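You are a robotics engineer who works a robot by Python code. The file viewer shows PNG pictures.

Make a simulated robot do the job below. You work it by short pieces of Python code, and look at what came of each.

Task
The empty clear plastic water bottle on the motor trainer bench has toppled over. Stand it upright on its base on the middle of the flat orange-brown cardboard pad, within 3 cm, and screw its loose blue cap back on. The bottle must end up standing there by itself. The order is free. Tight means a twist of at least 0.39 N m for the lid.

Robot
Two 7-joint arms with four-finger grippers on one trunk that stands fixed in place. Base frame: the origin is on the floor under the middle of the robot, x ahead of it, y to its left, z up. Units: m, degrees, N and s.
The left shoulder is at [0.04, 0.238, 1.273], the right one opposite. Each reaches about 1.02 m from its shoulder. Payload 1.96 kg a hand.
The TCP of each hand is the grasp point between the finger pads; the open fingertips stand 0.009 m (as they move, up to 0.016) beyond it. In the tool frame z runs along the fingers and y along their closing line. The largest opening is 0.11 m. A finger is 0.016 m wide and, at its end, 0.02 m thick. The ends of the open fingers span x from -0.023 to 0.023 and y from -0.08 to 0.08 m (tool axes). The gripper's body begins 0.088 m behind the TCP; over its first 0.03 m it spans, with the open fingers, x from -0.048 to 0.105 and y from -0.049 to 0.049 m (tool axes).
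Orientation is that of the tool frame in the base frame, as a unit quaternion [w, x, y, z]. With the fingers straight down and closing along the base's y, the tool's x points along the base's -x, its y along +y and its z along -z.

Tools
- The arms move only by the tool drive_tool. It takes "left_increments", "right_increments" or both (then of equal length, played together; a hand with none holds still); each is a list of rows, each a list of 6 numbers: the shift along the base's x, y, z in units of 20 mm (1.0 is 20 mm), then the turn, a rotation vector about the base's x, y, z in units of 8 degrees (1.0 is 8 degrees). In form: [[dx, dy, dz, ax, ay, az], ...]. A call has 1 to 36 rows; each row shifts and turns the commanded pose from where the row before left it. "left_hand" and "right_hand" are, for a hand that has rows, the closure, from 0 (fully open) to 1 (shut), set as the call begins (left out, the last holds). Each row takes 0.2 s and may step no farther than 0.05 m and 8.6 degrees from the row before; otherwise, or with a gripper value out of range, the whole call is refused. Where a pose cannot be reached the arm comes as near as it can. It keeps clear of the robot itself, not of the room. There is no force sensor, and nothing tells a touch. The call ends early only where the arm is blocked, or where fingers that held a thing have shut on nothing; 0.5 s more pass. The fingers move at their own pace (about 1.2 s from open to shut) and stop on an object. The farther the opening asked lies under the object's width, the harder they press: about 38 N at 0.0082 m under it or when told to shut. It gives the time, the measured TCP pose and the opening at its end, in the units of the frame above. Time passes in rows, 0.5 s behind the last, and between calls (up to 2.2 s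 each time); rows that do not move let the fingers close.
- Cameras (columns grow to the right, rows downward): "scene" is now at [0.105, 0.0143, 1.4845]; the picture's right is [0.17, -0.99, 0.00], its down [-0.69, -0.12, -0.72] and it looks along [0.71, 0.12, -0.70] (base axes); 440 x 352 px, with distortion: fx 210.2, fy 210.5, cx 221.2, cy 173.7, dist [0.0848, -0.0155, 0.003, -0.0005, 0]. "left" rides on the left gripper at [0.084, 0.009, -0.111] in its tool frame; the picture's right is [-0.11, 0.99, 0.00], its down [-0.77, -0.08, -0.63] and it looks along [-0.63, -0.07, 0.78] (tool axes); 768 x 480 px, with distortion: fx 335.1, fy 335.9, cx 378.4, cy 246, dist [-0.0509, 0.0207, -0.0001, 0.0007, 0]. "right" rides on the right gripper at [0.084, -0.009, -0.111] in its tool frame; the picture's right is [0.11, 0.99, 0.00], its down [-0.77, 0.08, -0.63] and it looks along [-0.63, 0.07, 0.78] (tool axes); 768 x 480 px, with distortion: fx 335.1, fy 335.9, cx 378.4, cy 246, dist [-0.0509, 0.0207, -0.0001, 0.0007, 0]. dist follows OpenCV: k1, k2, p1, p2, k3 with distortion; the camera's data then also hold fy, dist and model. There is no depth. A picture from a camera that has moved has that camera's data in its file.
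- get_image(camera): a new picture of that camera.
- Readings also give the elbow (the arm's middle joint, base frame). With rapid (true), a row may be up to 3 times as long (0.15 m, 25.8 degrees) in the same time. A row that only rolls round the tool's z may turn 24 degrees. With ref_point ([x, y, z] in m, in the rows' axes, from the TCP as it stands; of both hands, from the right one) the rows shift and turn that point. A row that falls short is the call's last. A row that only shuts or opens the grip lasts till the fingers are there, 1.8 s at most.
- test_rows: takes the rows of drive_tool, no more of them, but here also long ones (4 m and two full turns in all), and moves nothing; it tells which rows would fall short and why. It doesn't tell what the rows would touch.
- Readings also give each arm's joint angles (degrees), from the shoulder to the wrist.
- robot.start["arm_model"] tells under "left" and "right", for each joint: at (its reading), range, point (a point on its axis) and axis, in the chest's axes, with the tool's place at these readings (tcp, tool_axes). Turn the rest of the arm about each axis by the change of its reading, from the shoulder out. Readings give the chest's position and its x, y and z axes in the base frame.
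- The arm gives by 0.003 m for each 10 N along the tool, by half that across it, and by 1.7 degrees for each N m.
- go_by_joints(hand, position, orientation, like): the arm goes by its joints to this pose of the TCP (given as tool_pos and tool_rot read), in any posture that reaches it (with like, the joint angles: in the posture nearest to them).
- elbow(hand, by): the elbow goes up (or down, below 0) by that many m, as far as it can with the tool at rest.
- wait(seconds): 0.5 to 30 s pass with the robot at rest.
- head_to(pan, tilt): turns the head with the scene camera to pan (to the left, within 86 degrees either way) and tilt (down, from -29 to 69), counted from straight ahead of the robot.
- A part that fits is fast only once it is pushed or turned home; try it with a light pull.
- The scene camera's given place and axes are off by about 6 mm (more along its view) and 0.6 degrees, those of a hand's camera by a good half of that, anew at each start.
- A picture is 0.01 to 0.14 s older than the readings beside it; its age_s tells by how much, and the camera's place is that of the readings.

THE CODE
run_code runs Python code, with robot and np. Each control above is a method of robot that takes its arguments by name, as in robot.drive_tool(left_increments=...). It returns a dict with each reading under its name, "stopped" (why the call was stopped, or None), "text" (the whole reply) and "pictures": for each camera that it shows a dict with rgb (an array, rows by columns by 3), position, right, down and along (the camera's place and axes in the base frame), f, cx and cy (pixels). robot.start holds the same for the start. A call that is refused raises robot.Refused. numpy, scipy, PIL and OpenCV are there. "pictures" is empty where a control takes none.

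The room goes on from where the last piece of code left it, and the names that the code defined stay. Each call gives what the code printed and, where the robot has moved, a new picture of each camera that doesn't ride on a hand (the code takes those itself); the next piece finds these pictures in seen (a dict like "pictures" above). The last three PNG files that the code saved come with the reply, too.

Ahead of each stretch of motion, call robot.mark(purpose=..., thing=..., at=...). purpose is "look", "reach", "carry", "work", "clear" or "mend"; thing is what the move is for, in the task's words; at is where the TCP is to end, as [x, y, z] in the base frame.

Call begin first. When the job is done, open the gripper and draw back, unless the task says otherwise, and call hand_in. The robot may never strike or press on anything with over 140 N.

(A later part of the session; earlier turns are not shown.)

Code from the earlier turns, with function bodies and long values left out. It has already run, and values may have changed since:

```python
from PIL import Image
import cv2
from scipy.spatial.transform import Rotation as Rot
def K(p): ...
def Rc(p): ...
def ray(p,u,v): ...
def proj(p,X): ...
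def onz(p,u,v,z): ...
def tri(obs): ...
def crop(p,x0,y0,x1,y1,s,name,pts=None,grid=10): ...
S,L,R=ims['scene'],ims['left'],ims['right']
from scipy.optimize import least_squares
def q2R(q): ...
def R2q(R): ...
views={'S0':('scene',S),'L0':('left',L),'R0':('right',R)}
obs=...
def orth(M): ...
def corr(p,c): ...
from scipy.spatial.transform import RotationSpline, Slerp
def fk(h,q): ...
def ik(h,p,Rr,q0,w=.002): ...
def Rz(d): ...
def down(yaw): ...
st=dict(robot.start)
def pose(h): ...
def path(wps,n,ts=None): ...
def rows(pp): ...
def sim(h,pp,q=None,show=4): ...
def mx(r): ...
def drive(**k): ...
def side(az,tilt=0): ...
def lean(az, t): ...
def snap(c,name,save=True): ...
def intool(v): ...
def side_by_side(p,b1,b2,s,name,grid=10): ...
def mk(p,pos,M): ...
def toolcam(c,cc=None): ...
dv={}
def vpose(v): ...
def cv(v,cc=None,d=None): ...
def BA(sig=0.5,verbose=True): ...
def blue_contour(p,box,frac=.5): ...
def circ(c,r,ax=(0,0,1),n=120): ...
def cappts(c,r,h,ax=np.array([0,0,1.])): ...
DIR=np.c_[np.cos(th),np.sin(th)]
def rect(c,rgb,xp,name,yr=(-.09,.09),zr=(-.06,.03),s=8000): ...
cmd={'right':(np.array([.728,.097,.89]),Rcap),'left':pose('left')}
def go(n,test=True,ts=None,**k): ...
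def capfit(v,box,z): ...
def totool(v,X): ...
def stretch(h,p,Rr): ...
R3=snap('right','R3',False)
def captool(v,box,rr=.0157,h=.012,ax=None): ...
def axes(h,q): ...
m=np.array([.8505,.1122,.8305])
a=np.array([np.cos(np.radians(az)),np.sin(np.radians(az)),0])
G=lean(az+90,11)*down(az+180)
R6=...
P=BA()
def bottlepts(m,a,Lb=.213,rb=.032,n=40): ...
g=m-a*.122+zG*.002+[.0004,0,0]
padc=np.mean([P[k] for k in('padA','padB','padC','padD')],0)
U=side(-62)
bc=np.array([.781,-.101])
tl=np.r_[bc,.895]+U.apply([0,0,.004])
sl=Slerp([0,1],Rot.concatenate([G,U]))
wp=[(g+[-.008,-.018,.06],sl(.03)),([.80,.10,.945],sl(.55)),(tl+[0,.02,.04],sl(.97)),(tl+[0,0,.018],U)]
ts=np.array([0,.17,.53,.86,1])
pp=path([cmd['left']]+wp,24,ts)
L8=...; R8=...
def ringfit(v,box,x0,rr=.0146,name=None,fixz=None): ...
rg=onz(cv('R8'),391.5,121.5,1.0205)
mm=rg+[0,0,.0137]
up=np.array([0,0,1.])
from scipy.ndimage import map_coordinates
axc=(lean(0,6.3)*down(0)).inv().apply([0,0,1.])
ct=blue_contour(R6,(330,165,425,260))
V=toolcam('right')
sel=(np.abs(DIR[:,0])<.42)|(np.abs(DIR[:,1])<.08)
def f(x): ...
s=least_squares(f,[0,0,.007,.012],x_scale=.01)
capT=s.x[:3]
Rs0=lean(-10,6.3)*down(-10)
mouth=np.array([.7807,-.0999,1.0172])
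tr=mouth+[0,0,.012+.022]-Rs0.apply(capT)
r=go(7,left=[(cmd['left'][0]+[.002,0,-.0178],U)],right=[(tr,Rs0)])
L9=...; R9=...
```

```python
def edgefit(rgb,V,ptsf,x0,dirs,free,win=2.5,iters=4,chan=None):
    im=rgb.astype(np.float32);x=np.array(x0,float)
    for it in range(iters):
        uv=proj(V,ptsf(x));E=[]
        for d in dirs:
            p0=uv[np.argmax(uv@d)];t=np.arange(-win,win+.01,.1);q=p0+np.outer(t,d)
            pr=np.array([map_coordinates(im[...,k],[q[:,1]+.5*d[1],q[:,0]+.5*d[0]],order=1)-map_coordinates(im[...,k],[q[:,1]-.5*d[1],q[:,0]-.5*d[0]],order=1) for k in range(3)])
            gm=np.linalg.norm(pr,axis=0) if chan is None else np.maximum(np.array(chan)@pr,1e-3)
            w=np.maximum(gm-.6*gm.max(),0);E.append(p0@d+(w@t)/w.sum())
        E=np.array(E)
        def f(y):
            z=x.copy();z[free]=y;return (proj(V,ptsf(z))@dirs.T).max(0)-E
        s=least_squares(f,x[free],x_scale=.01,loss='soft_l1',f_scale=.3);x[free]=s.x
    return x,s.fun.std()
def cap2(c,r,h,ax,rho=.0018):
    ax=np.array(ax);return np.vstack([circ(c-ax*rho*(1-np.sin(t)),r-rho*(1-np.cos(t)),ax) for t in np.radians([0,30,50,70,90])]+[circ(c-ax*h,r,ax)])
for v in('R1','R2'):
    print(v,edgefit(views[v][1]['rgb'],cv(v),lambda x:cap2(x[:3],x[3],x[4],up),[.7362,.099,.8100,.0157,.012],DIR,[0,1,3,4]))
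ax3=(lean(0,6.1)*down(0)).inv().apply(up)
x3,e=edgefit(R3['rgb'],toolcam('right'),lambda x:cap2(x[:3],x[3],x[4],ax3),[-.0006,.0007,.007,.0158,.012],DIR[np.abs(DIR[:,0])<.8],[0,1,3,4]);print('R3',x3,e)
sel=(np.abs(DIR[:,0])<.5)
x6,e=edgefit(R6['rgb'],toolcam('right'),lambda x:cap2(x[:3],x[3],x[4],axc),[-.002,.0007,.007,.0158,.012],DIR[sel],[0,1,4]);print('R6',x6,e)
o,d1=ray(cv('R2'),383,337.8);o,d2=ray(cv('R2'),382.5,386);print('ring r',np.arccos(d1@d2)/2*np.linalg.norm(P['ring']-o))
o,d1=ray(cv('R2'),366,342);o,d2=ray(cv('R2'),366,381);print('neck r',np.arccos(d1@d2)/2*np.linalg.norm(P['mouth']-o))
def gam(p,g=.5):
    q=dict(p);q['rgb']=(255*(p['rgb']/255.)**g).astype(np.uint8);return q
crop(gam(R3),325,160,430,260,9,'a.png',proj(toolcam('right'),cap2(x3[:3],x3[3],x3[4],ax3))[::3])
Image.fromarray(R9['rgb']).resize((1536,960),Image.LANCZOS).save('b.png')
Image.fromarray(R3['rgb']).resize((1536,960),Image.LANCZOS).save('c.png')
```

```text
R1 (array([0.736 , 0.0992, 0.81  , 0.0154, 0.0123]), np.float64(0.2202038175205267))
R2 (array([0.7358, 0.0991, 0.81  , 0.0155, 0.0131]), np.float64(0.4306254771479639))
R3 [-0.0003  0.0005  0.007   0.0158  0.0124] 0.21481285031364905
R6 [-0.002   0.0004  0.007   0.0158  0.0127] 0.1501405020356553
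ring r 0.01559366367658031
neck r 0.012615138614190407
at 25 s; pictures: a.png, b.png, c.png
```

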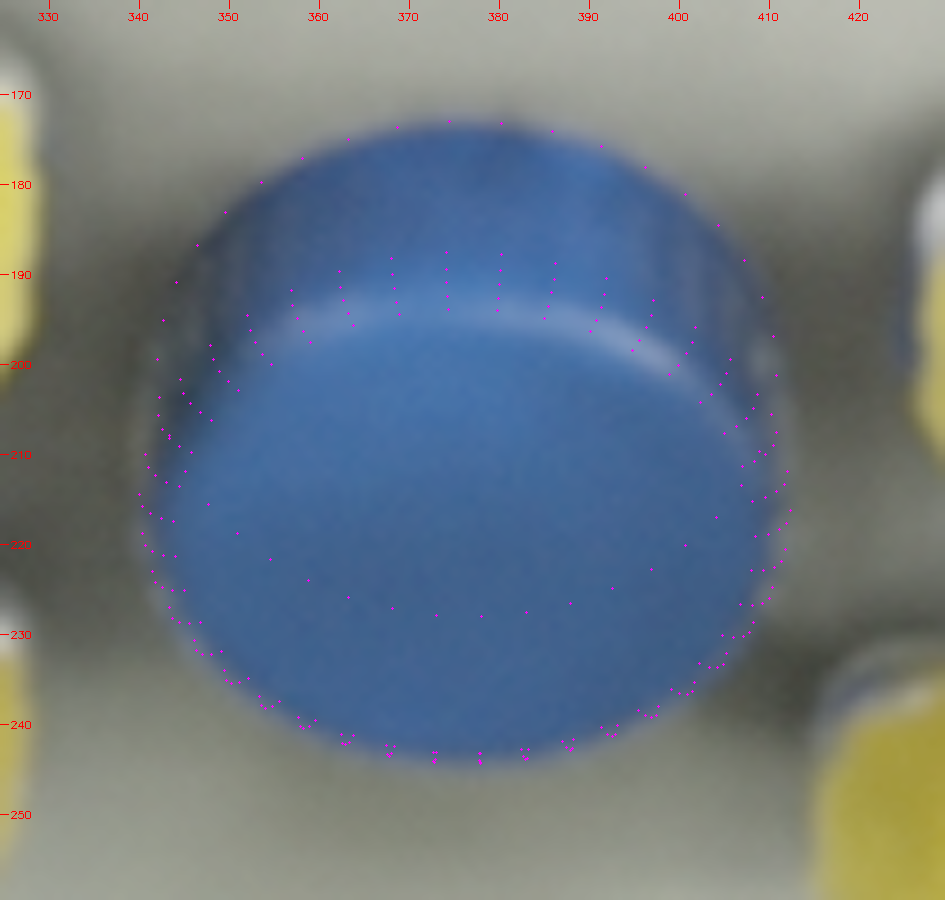

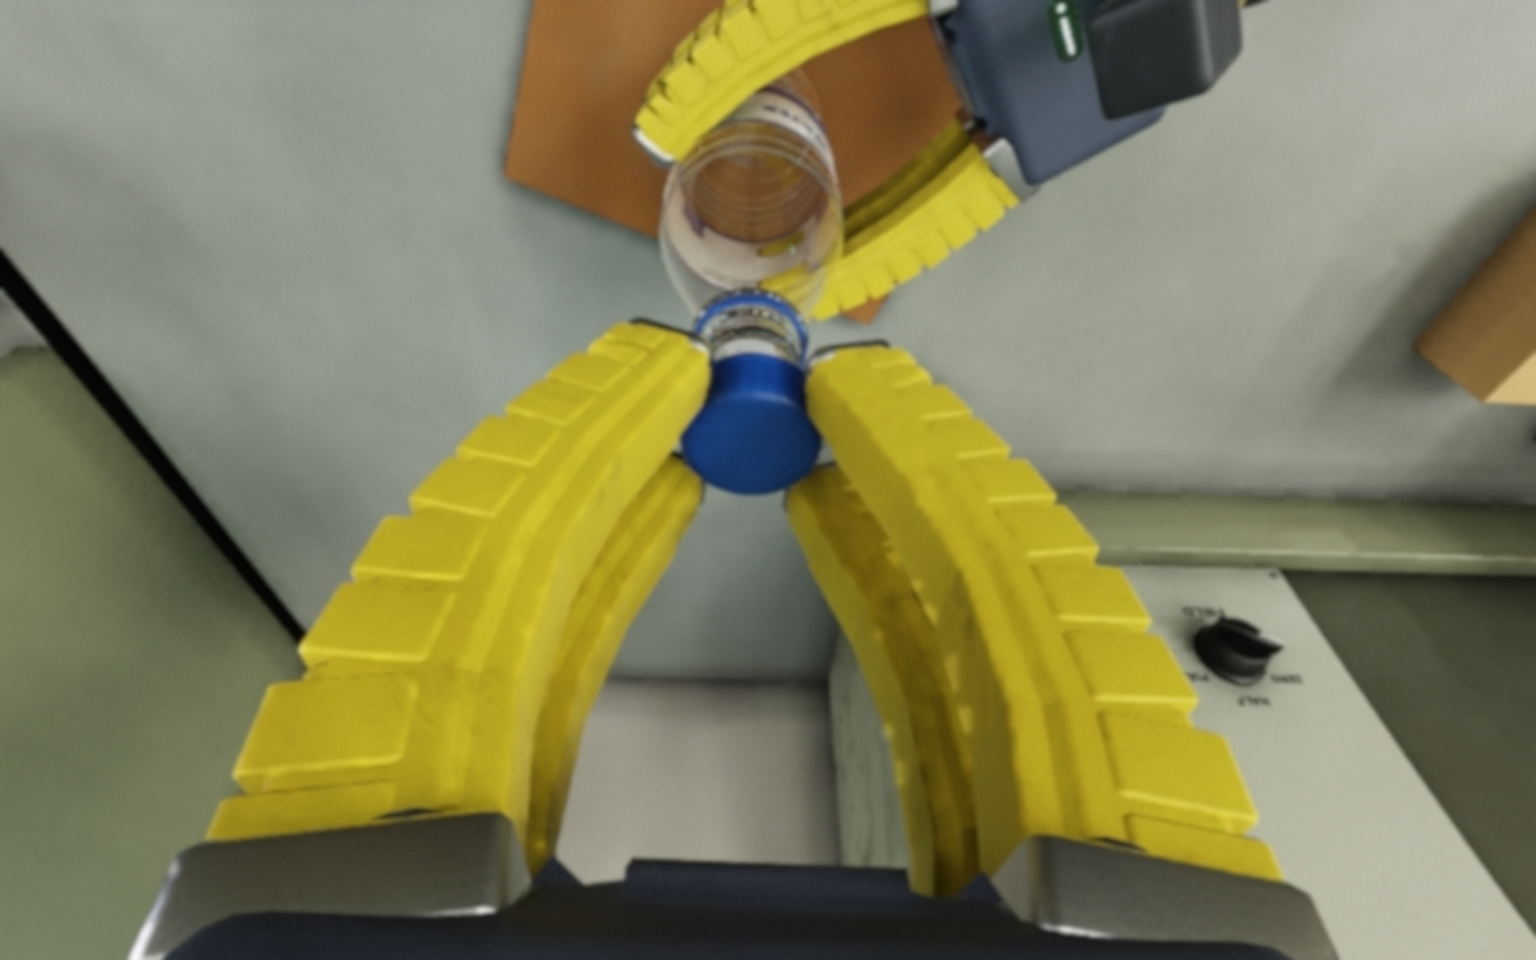

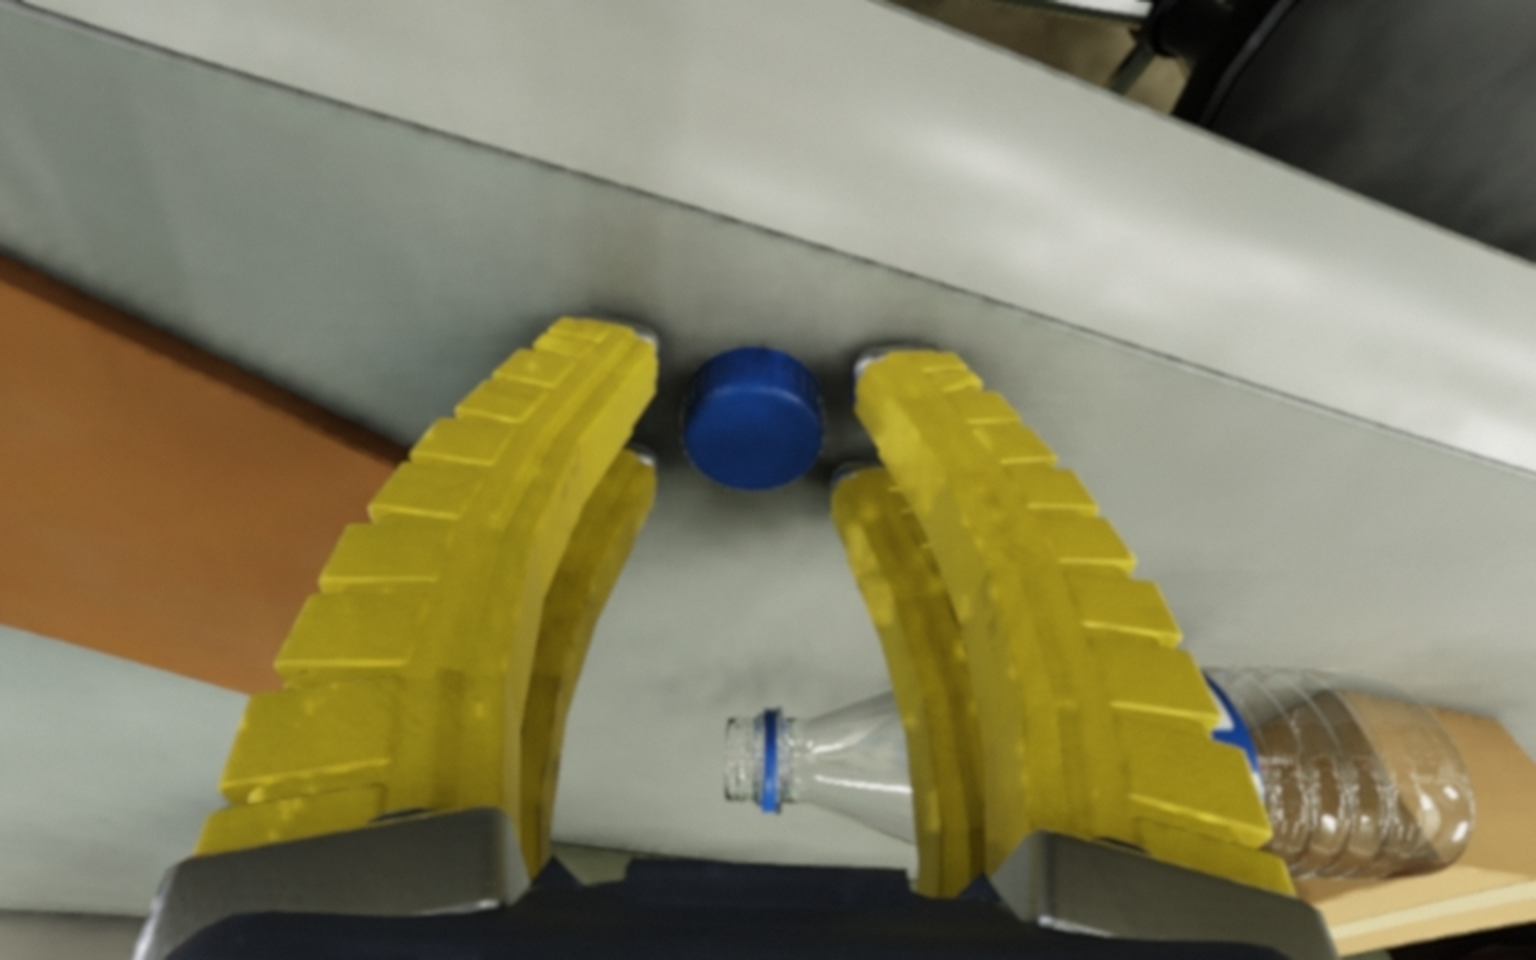

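```python
capT=np.array([-.0013,.0004,.006]);capH=.0125
obs['cap']['R3']=tuple(proj(toolcam('right'),x3[:3]-ax3*.0006)[0]);obs['ring']['R3']=(385.3,380.3);obs['mouth']['R3']=(362.7,379.3)
obs['padC']['R9']=(251.7,88.2);obs['padD']['R9']=(434,162);obs['boxFR']['R9']=(742,201);obs['boxFR']['R8']=(745.5,148);obs['padC']['R8']=obs['padC']['R6'];obs['padD']['R8']=obs['padD']['R6'];obs['foot']['R8']=obs['foot']['R6']
obs['foot']['L8']=(106,408.2);obs['foot']['L9']=(95,401.5)
P=BA(verbose=False)
print({v:np.round(dv[v][:3]*1e3,1) for v in dv});print('cap in R3',totool('R3',P['cap']),P['padC'])
def ringm(mo,r,ax): return np.vstack([circ(mo-ax*.012,r,ax),circ(mo-ax*.0158,r,ax)])
ax9=pose('right')[1].inv().apply(up)
dd=DIR[(DIR[:,1]<.15)&(DIR[:,0]>-.85)]
for zz in(1.016,1.018,1.020):
    m0=onz(cv('R9'),374.7,168.3,zz-.014)+[0,0,.014]
    x,e=edgefit(R9['rgb'],cv('R9'),lambda x:ringm(x[:3],x[3],up),np.r_[m0,.0156],dd,[0,1,3],chan=[1,0,-1]);print('R9',x,e,totool('R9',x[:3]),'gap',pose('right')[1].apply(totool('R9',x[:3])-capT))
    x8,e=edgefit(R8['rgb'],cv('R8'),lambda x:ringm(x[:3],x[3],up),[.7789,-.0999,zz+.0165,.0156],dd,[0,1,3],chan=[1,0,-1]);print('R8',x8,e)
    t,Rr=vpose('R9');cw=t+dv['R9'][:3]+Rr.apply(capT)
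    print('scene ring-cap',proj(cv('S9'),x[:3]-up*.014)[0]-proj(cv('S9'),cw-up*.006)[0])
    if zz==1.018: keep=(x[:3].copy(),cw.copy())
acc=np.mean([robot.get_image(camera='scene')['pictures']['scene']['rgb'] for i in range(5)],0).astype(np.uint8)
crop({'rgb':acc},266,126,290,150,40,'c.png',proj(cv('S9'),np.vstack([circ(keep[0]-up*.014,.0146),circ(keep[1]-up*.001,.0155),circ(keep[1]-up*.0125,.0155)])),grid=2)
crop(R9,330,130,420,210,12,'a.png',proj(cv('R9'),np.vstack([ringm(keep[0],.0156,up),circ(keep[0],.0126),circ(keep[0],.011)])))
```

```text
cost 32.96815921466184
scene [ 3.5 -0.2 -2.1] [-0.39  0.83 -0.2 ] sd [4.  3.5 3. ] [0.21 0.23 0.19]
left [-1.3 -2.3  1.2] [-0.14  0.21 -0.08] sd [0.3 0.7 0.9] [0.13 0.12 0.09]
right [1.1 2.6 0.4] [-0.09  0.13  0.4 ] sd [0.2 0.7 0.9] [0.1  0.09 0.06]
cap [0.7362 0.0989 0.8105] [1.1 0.4 1.5] {'S0': (0.2, -0.1), 'L0': (-0.2, 0.1), 'R0': (0.5, 0.5), 'R1': (-0.2, 0.1), 'R2': (0.2, 0.1), 'R3': (-0.0, -0.2)}
foot [ 0.9468 -0.0052  0.7992] [1.2 0.6 1.1] {'S0': (-0.3, 0.1), 'R0': (0.6, -0.1), 'R1': (-0.3, 0.1), 'R6': (0.1, 0.2), 'R8': (-0.0, -0.0), 'L8': (-0.0, -0.1), 'L9': (0.0, 0.1)}
{'L0': array([0.2, 0.2, 0. ]), 'R0': array([ 0.2,  0.1, -0.1]), 'R1': array([-0.5, -0.1,  0.8]), 'R2': array([0.2, 0.3, 0. ]), 'L6': array([ 0.1, -0.2,  0.3]), 'R6': array([0.1, 0. , 0.2]), 'L8': array([ 0.2, -0.3,  0.2]), 'L9': array([-0.2,  0.2, -0.2]), 'R3': array([-1. ,  0.7, -0.5]), 'R8': array([-0.3, -0.1,  0.5]), 'R9': array([ 0.9, -0.7, -1.4])}
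cap in R3 [0.0005 0.0005 0.0064] [ 0.8    -0.2322  0.8051]
R9 [ 0.786  -0.0991  1.016   0.016 ] 0.47083999613558963 [-0.0073  0.0005  0.0474] gap [ 0.0103 -0.0015 -0.0406]
R8 [ 0.7809 -0.0999  1.0325  0.0161] 0.21174656648265142
scene ring-cap [-2.2837  9.2545]
R9 [ 0.7847 -0.099   1.018   0.0158] 0.47234806211037145 [-0.0062  0.0004  0.0453] gap [ 0.009  -0.0013 -0.0386]
R8 [ 0.78   -0.0999  1.0345  0.0159] 0.21280461859789176
scene ring-cap [-2.2057  9.0253]
R9 [ 0.7834 -0.0989  1.02    0.0156] 0.4752772850644106 [-0.0052  0.0003  0.0432] gap [ 0.0078 -0.0012 -0.0366]
R8 [ 0.7792 -0.0998  1.0365  0.0158] 0.2138930220683691
scene ring-cap [-2.1284  8.7955]
at 25 s; pictures: c.png, a.png
```

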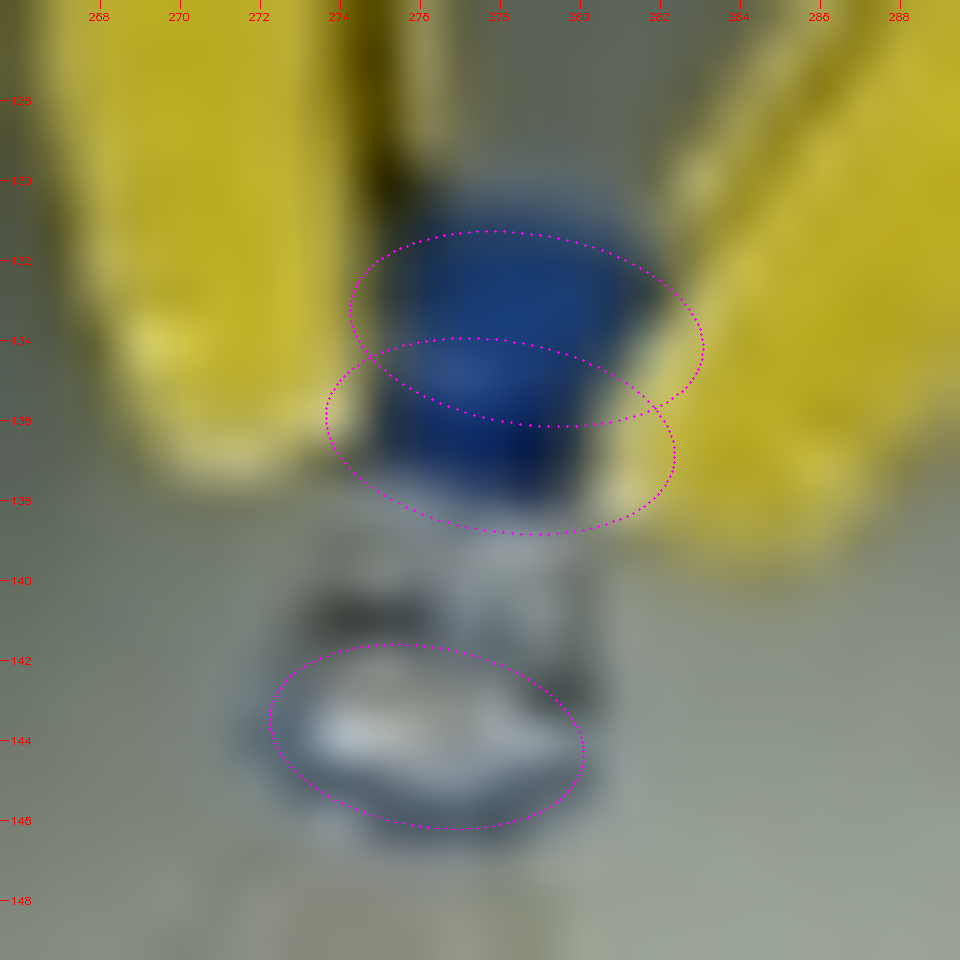

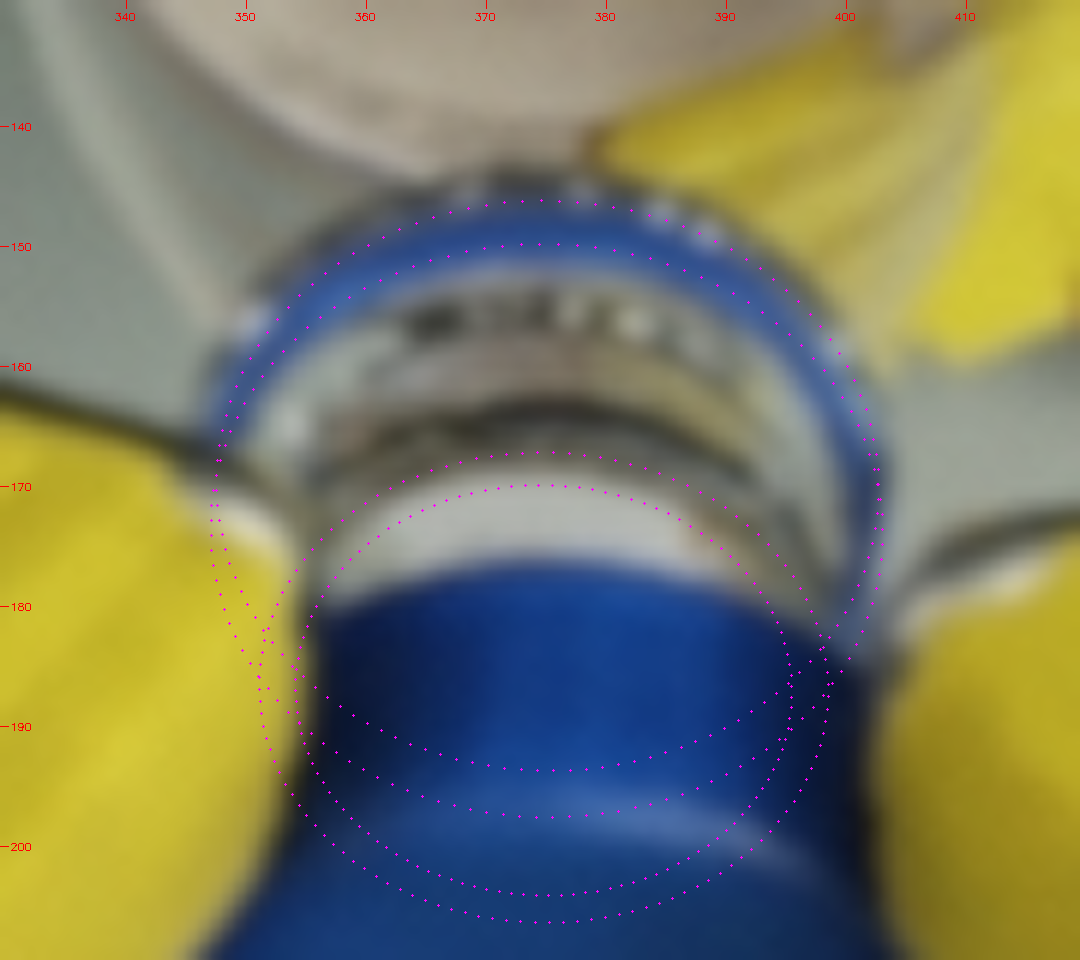

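```python
robot.mark(purpose='carry',thing='blue cap',at=[.78,-.1005,1.03])
r=go(5,right=[(cmd['right'][0]+[.007,-.0013,-.021],Rs0)])
def look(n):
    p=snap('right',n,False);ax=pose('right')[1].inv().apply(up);T=toolcam('right');return p,ax,T
R10,ax,T=look('R10')
for gap in(.002,.0045,.007):
    m0=capT-ax*(capH+gap)
    x,e=edgefit(R10['rgb'],T,lambda x:ringm(x[:3],x[3],ax),np.r_[m0,.0157],DIR[(DIR[:,1]<-.55)&(DIR[:,0]>-.6)],[0,1],chan=[1,0,-1],win=3);print(x,e,pose('right')[1].apply(x[:3]-capT))
m0=capT-ax*(capH+.0045)
crop(R10,325,130,430,255,9,'a.png',proj(T,np.vstack([ringm(m0,.0156,ax),circ(m0,.0126),circ(capT-ax*capH,.0155)])))
S10=snap('scene','S10',False);crop(S10,260,124,296,156,25,'c.png',grid=2)
```

```text
right (np.float64(0.005913089059215998), np.float64(1.7752255822697897e-15))
t 26.3 stopped None
right [ 0.7805 -0.0966  1.0395] err mm [ 0.8  3.9 -2.8] deg [0.33 0.06 0.02] open 0.018 q [94.7, 11.8, -102.9, 54.7, -112.6, 94.7, -156.0]
["right joints allow a turn about the tool's z of: [340.0, -10.0]"]
[-0.0018  0.      0.0204  0.0157] 0.45668583339777685 [ 0.002  -0.0006 -0.0143]
[-0.0029  0.0002  0.0229  0.0157] 0.4745675003475391 [ 0.0033 -0.0007 -0.0166]
[-0.0036  0.      0.0254  0.0157] 0.37671684142792927 [ 0.0042 -0.001  -0.019 ]
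at 26 s; pictures: scene, a.png, c.png
```

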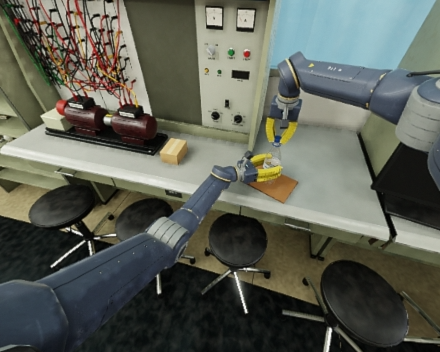

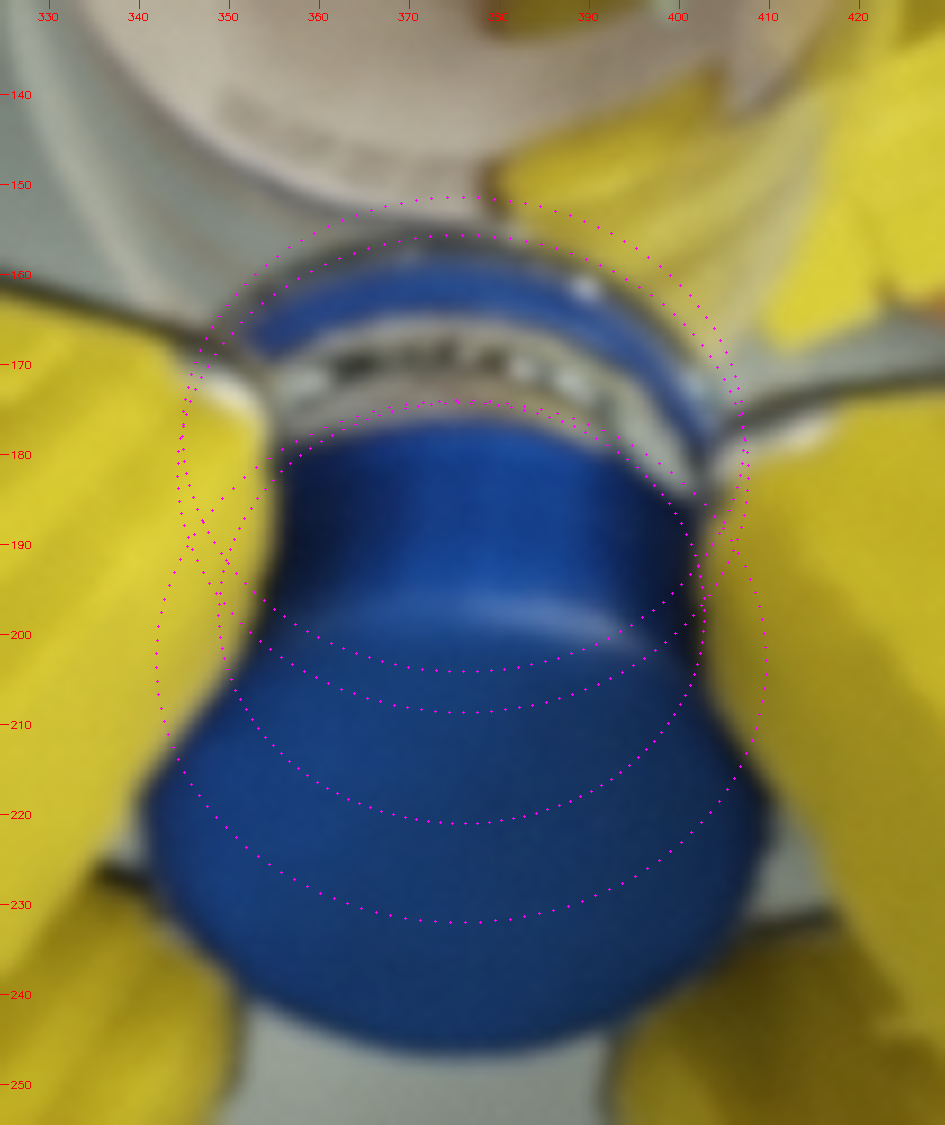

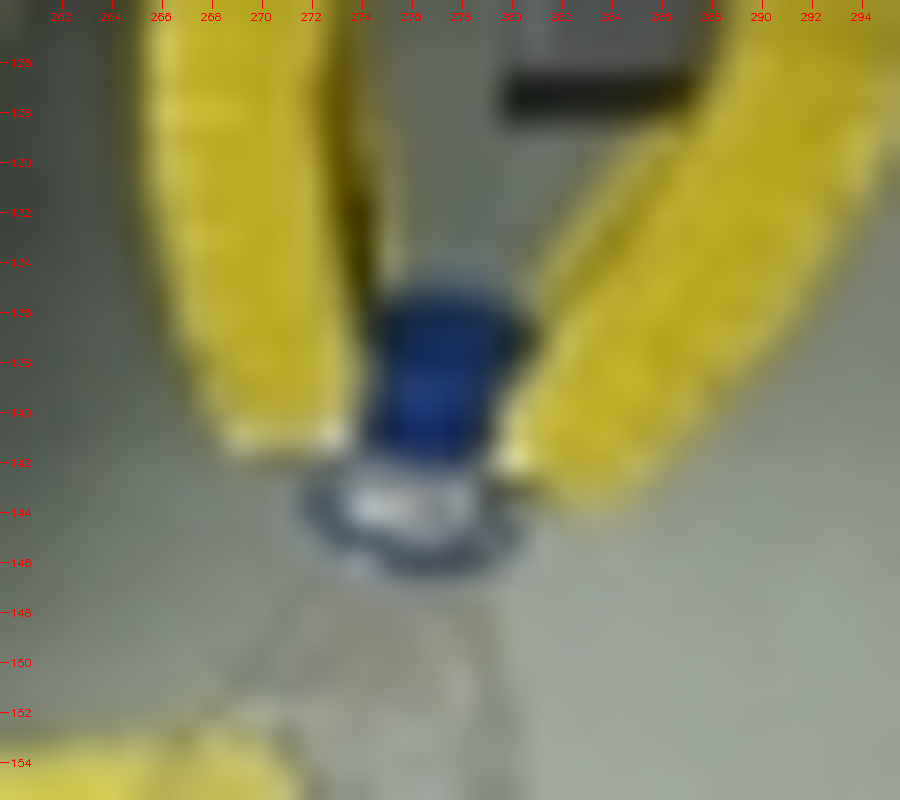

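```python
print(fk('right',[96.7,12.6,-102.7,56.9,-112.5,96.4,-155.6])[0],fk('right',st['right_joint angles'])[0],R10['position']-R9['position'])
print('left',fk('left',[40.2,-3.6,-21.2,49.1,-91.0,51.1,-105.8])[0],fk('left',st['left_joint angles'])[0],L9['position']-L8['position'])
V9=cv('R9')
F=[((251.7,88.2),.805),((434,162),.805),((742,201),.859),((708,173),.799),((318,65),.92),((492,75),.925),((509,100),.925),((485,62),.925),((532,15),.935),((556,58),1.0),((618,35),1.0),((416,340),.799),((22,173),.799),((636,287),.85)]
X=np.array([onz(V9,*uv,z) for uv,z in F]);p0=np.array([uv for uv,z in F],np.float32)
def shifted(V,t,w=np.zeros(3)): return mk(V,V['position']+t,Rot.from_rotvec(w).as_matrix()@Rc(V))
g0=cv2.cvtColor(R9['rgb'],cv2.COLOR_RGB2GRAY);g1=cv2.cvtColor(R10['rgb'],cv2.COLOR_RGB2GRAY)
pr=proj(shifted(V9,np.array([.007,-.0013,-.021])),X).astype(np.float32)
p1,ok,er=cv2.calcOpticalFlowPyrLK(g0,g1,p0,pr.copy(),winSize=(13,13),maxLevel=0,flags=cv2.OPTFLOW_USE_INITIAL_FLOW)
print(np.round(p1-pr,1).tolist())
s=least_squares(lambda t:(proj(shifted(V9,t),X)-p1).ravel(),[.007,-.0013,-.021],loss='soft_l1',f_scale=.2,x_scale=.01);print(s.x,np.round(s.fun,1))
Image.fromarray(R10['rgb']).resize((1536,960),Image.LANCZOS).save('b.png')
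```

```text
[ 0.7737 -0.0971  1.0635] [ 0.7795 -0.0977  1.0401] [ 0.0058 -0.0008 -0.0226]
left [ 0.7816 -0.1042  0.9128] [ 0.7852 -0.1048  0.8989] [ 0.0034 -0.0006 -0.0152]
[[0.6000000238418579, 2.5], [2.5, 7.099999904632568], [-0.800000011920929, 1.7000000476837158], [-0.699999988079071, 1.399999976158142], [-1.7000000476837158, 2.799999952316284], [-1.600000023841858, 2.5999999046325684], [-1.2999999523162842, 2.4000000953674316], [-2.200000047683716, 2.5], [-2.299999952316284, 2.200000047683716], [-3.799999952316284, 4.099999904632568], [-11.899999618530273, 14.600000381469727], [-0.30000001192092896, 1.7999999523162842], [-0.6000000238418579, 2.200000047683716], [0.5, 1.7999999523162842]]
[ 0.0058 -0.0001 -0.022 ] [-1.6 -0.7 -3.5 -5.6 -0.4 -0.1 -0.4 -0.1  0.  -0.  -0.2  0.1 -0.5  0.2
  0.3  0.4  0.   1.2  0.9  0.3  8.6 -9.9 -0.2 -1.  -0.1 -0.8 -1.3 -0.7]
at 26 s; pictures: b.png
```

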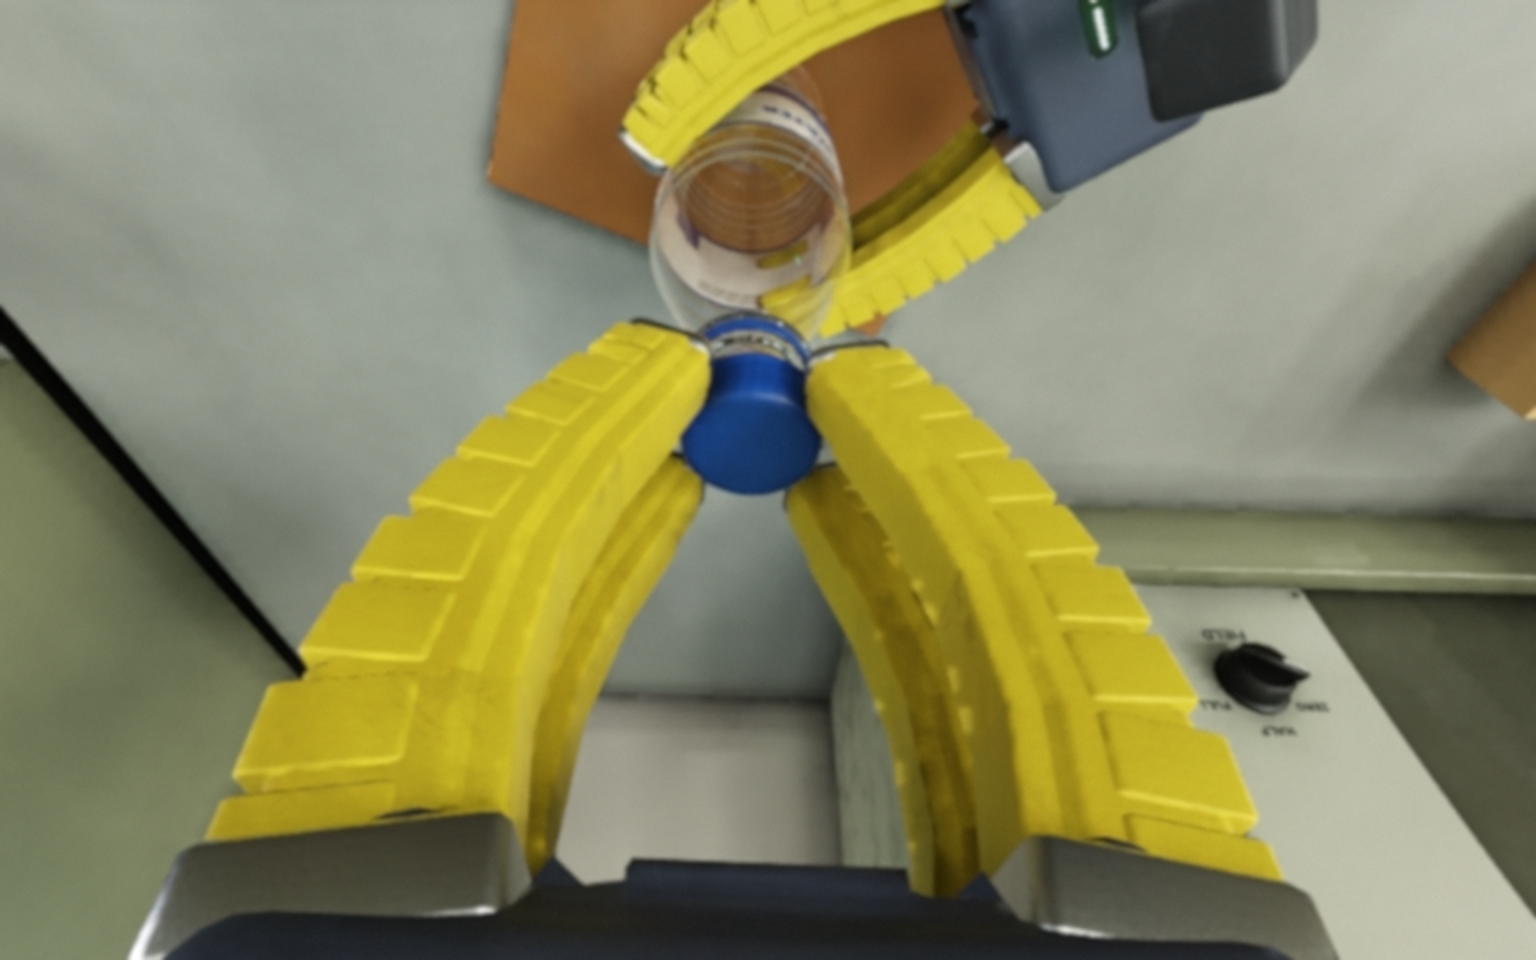

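```python
r=go(5,right=[(cmd['right'][0]+[.001,-.0005,-.002],Rs0),(cmd['right'][0]+[.0012,-.0006,-.0105],Rs0)])
def rep():
    for h in('left','right'):
        p,Rr,_=fk(h,st[h+'_joint angles']);print(h,'fk',p,'read',st[h+'_tool_pos'],'cmd',cmd[h][0],'rot err fk',np.round(np.degrees((Rr*cmd[h][1].inv()).as_rotvec()),2),'read',np.round(np.degrees((pose(h)[1]*cmd[h][1].inv()).as_rotvec()),2),st[h+'_opening'])
rep()
R11,ax,T=look('R11');print(R11['position']-R10['position'])
crop(R11,325,130,430,255,9,'a.png')
S11=snap('scene','S11',False);crop(S11,260,124,296,156,25,'c.png',grid=2)
L11=snap('left','L11',False)
def flow(A,B,pts,w=21):
    g0=cv2.cvtColor(A['rgb'],cv2.COLOR_RGB2GRAY);g1=cv2.cvtColor(B['rgb'],cv2.COLOR_RGB2GRAY);p0=np.array(pts,np.float32)
    return np.round((cv2.calcOpticalFlowPyrLK(g0,g1,p0,None,winSize=(w,w),maxLevel=2)[0]-p0).astype(float),2).tolist()
LP=[(78,414),(110,388),(487,103),(598,116),(642,80),(680,143),(380,297),(385,335)]
print(flow(L9,L11,LP))
```

```text
right (np.float64(0.0029004407967397543), np.float64(0.0))
t 27.6 stopped None
right [ 0.7811 -0.0998  1.0302] err mm [ 0.2  1.3 -1.6] deg [ 0.32 -0.06  0.02] open 0.018 q [94.0, 12.0, -102.9, 54.6, -112.7, 93.7, -155.8]
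["right joints allow a turn about the tool's z of: [340.0, -10.0]"]
left fk [ 0.7846 -0.1051  0.8991] read [0.786, -0.1051, 0.8977] cmd [ 0.7849 -0.1045  0.8952] rot err fk [-0.07 -0.25 -0.2 ] read [-0.06 -0.25 -0.23] 0.062
right fk [ 0.7811 -0.1002  1.0316] read [0.7811, -0.0998, 1.0302] cmd [ 0.7809 -0.1011  1.0318] rot err fk [ 0.28 -0.08  0.03] read [ 0.32 -0.06  0.02] 0.018
[ 0.0019 -0.0021 -0.0086]
[[0.79, 1.45], [0.71, 0.65], [-0.37, -0.73], [0.07, -1.27], [0.39, -1.68], [0.54, -1.51], [0.4, -0.5], [0.14, -0.44]]
at 28 s; pictures: scene, a.png, c.png
```

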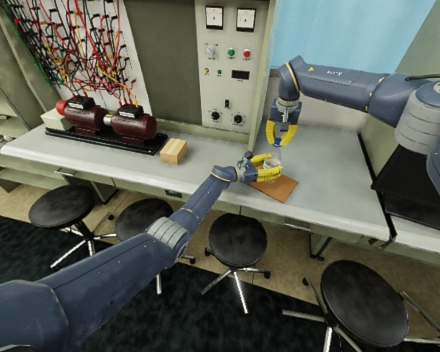

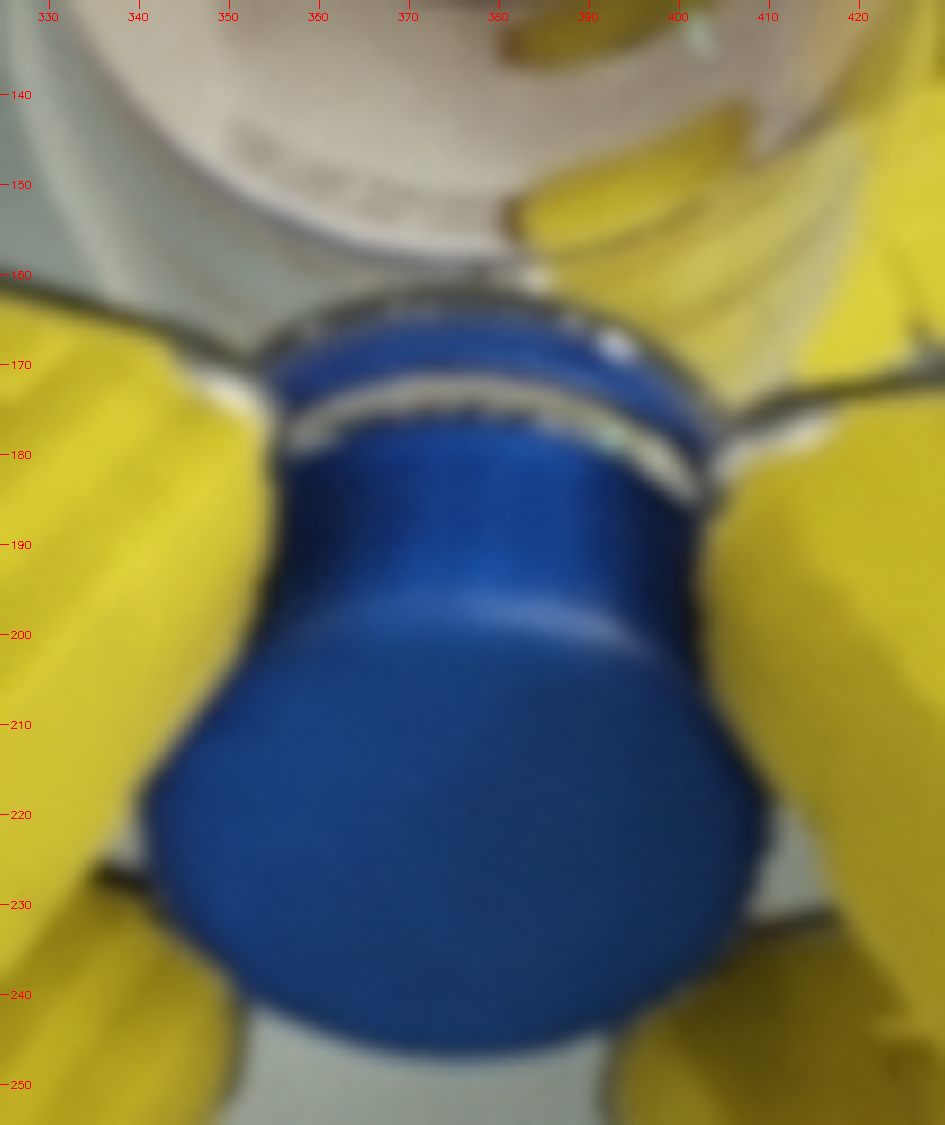

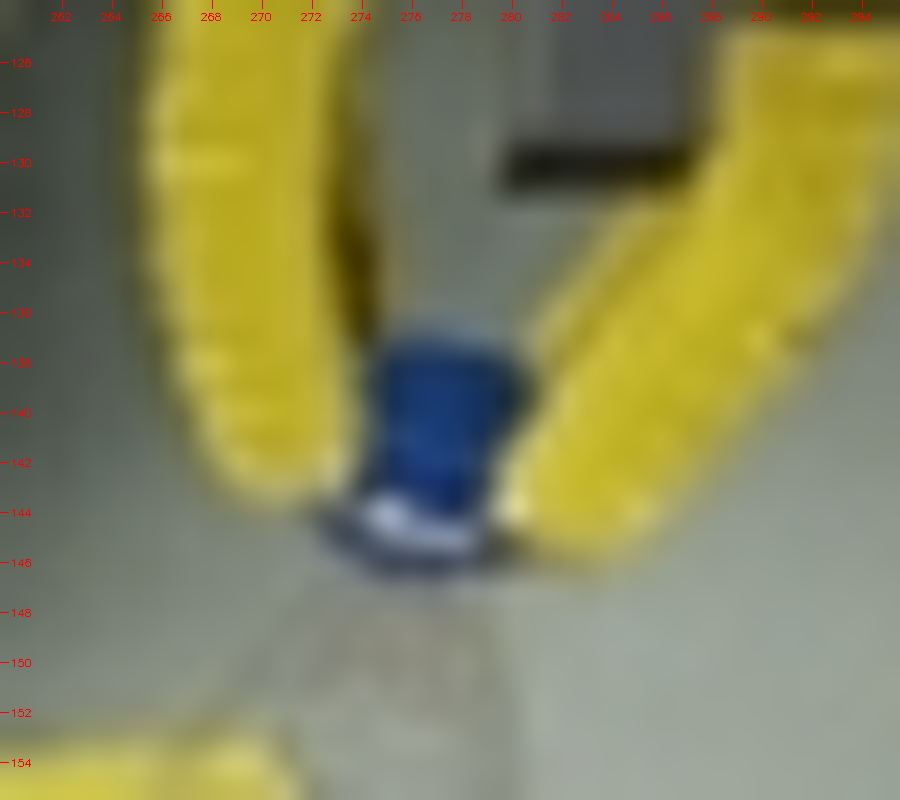

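```python
robot.mark(purpose='work',thing='blue cap',at=[.781,-.101,1.026])
r=go(2,right=[(cmd['right'][0]+[0,0,-.003],Rs0)]);rep()
R12,ax,T=look('R12');print(R12['position']-R11['position'])
crop(R12,325,130,430,255,9,'a.png')
L12=snap('left','L12',False);print(flow(L11,L12,LP))
RP=[(310,68),(500,78),(575,55),(380,150),(376,165),(376,246)]
print(flow(R11,R12,RP,11))
```

```text
right (np.float64(0.0015000000000000568), np.float64(0.0))
t 28.2 stopped None
right [ 0.781  -0.0994  1.0299] err mm [0.1 1.7 1.1] deg [ 0.32 -0.06  0.02] open 0.0185 q [93.9, 11.9, -103.0, 54.5, -112.7, 93.7, -155.8]
["right joints allow a turn about the tool's z of: [340.0, -10.0]"]
left fk [ 0.7845 -0.1048  0.8976] read [0.7858, -0.1049, 0.8975] cmd [ 0.7849 -0.1045  0.8952] rot err fk [-0.1  -0.03 -0.16] read [-0.06 -0.25 -0.23] 0.062
right fk [ 0.7808 -0.0999  1.0299] read [0.781, -0.0994, 1.0299] cmd [ 0.7809 -0.1011  1.0288] rot err fk [0.18 0.01 0.02] read [ 0.32 -0.06  0.02] 0.0185
[-0.0001  0.0004 -0.0004]
[[0.11, -1.56], [-0.38, -0.75], [0.1, 0.07], [-0.11, 0.2], [-0.53, 0.63], [-0.14, 0.26], [-0.25, 0.06], [-0.25, 0.1]]
[[-0.24, 0.23], [-0.13, -0.17], [-1.8, 4.87], [-0.41, 0.06], [0.02, 0.21], [0.28, 0.05]]
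at 28 s; pictures: scene, a.png
```

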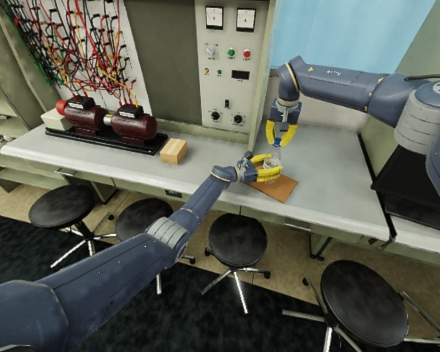

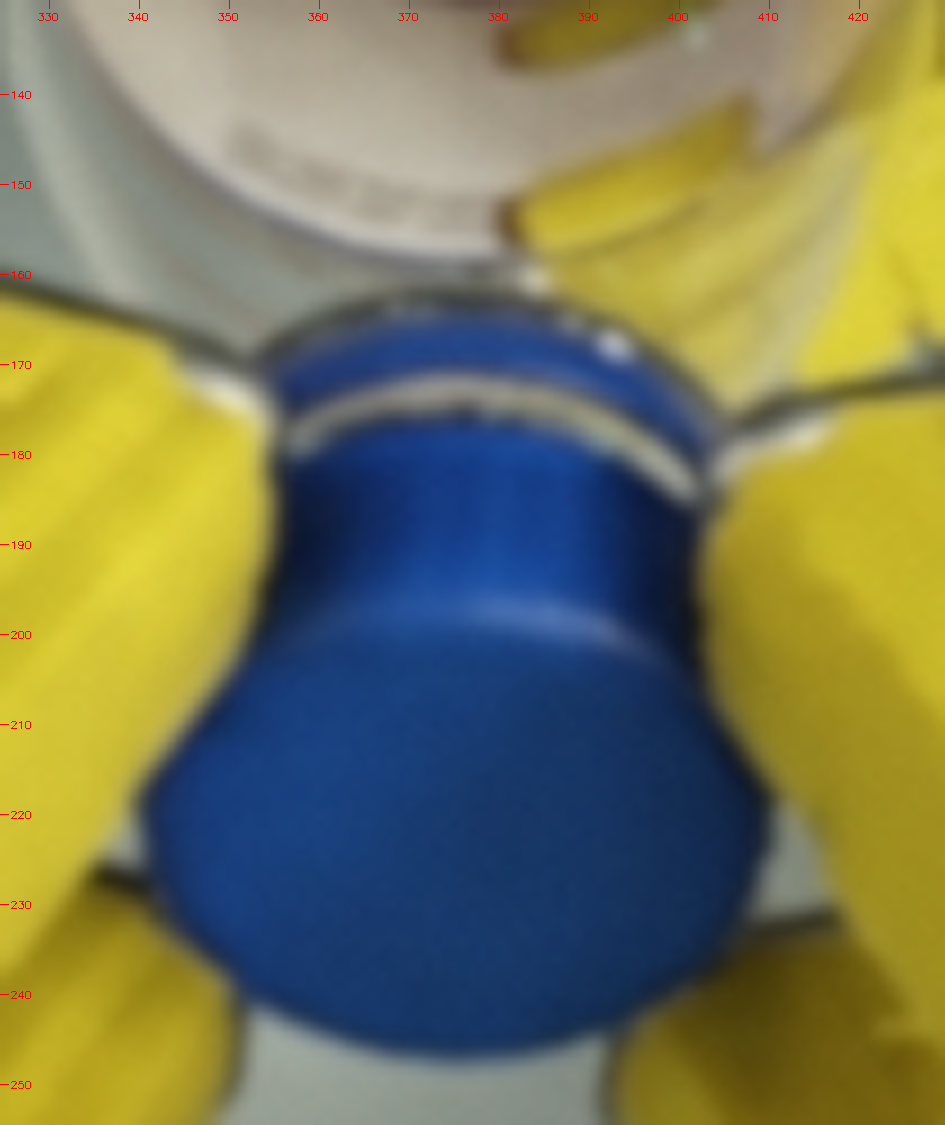

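```python
capT=np.array([-.001,.0004,.006]);turned=0
def screwpath(deg,dz,n):
    p0,R0=cmd['right'];c=p0+R0.apply(capT);s=np.linspace(0,1,n+1)
    Rs=Rot.concatenate([Rz(-deg*k)*R0 for k in s]);ps=np.array([c+[0,0,dz*k]-Rs[i].apply(capT) for i,k in enumerate(s)]);return ps,Rs
print(robot.test_rows(right_increments=rows(screwpath(330,-.004,33)))['text'])
def screw(deg,dz,n,**k):
    global turned
    pp=screwpath(deg,dz,n);rr=rows(pp);tx=robot.test_rows(right_increments=rr)['text']
    if 'every row' not in tx: print('NOT MOVED',tx);return
    r=robot.drive_tool(right_increments=rr,**k);st.update(r);cmd['right']=(pp[0][-1],pp[1][-1]);turned+=deg
    print('turned',turned,r['stopped'],r['right_joint angles'],[l for l in r['text'].split('\n') if 'allow' in l]);rep();return r
r=screw(170,-.002,20)
R13,ax,T=look('R13');crop(R13,325,130,430,255,9,'a.png');Image.fromarray(R13['rgb']).save('b.png')
L13=snap('left','L13',False);print(flow(L12,L13,LP));Image.fromarray(L13['rgb']).save('c.png')
```

```text
every row is in reach
turned 170 None [89.7, 0.1, -96.1, 23.7, -119.5, 114.1, -14.4] ["right joints allow a turn about the tool's z of: [190.0, -160.0]"]
left fk [ 0.7851 -0.105   0.8972] read [0.7867, -0.1048, 0.8974] cmd [ 0.7849 -0.1045  0.8952] rot err fk [-0.09  0.4  -0.27] read [-0.06  0.22 -0.34] 0.0617
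right fk [ 0.7845 -0.0991  1.0284] read [0.7844, -0.0998, 1.0277] cmd [ 0.7842 -0.1006  1.0268] rot err fk [0.13 0.21 0.23] read [0.12 0.24 0.11] 0.019
[[-2.22, -0.29], [-1.5, -0.62], [-0.4, -0.15], [-0.42, 0.69], [-0.57, 0.89], [-1.33, 1.23], [-0.22, -0.65], [-0.11, -0.56]]
at 33 s; pictures: scene, a.png, b.png, c.png
```

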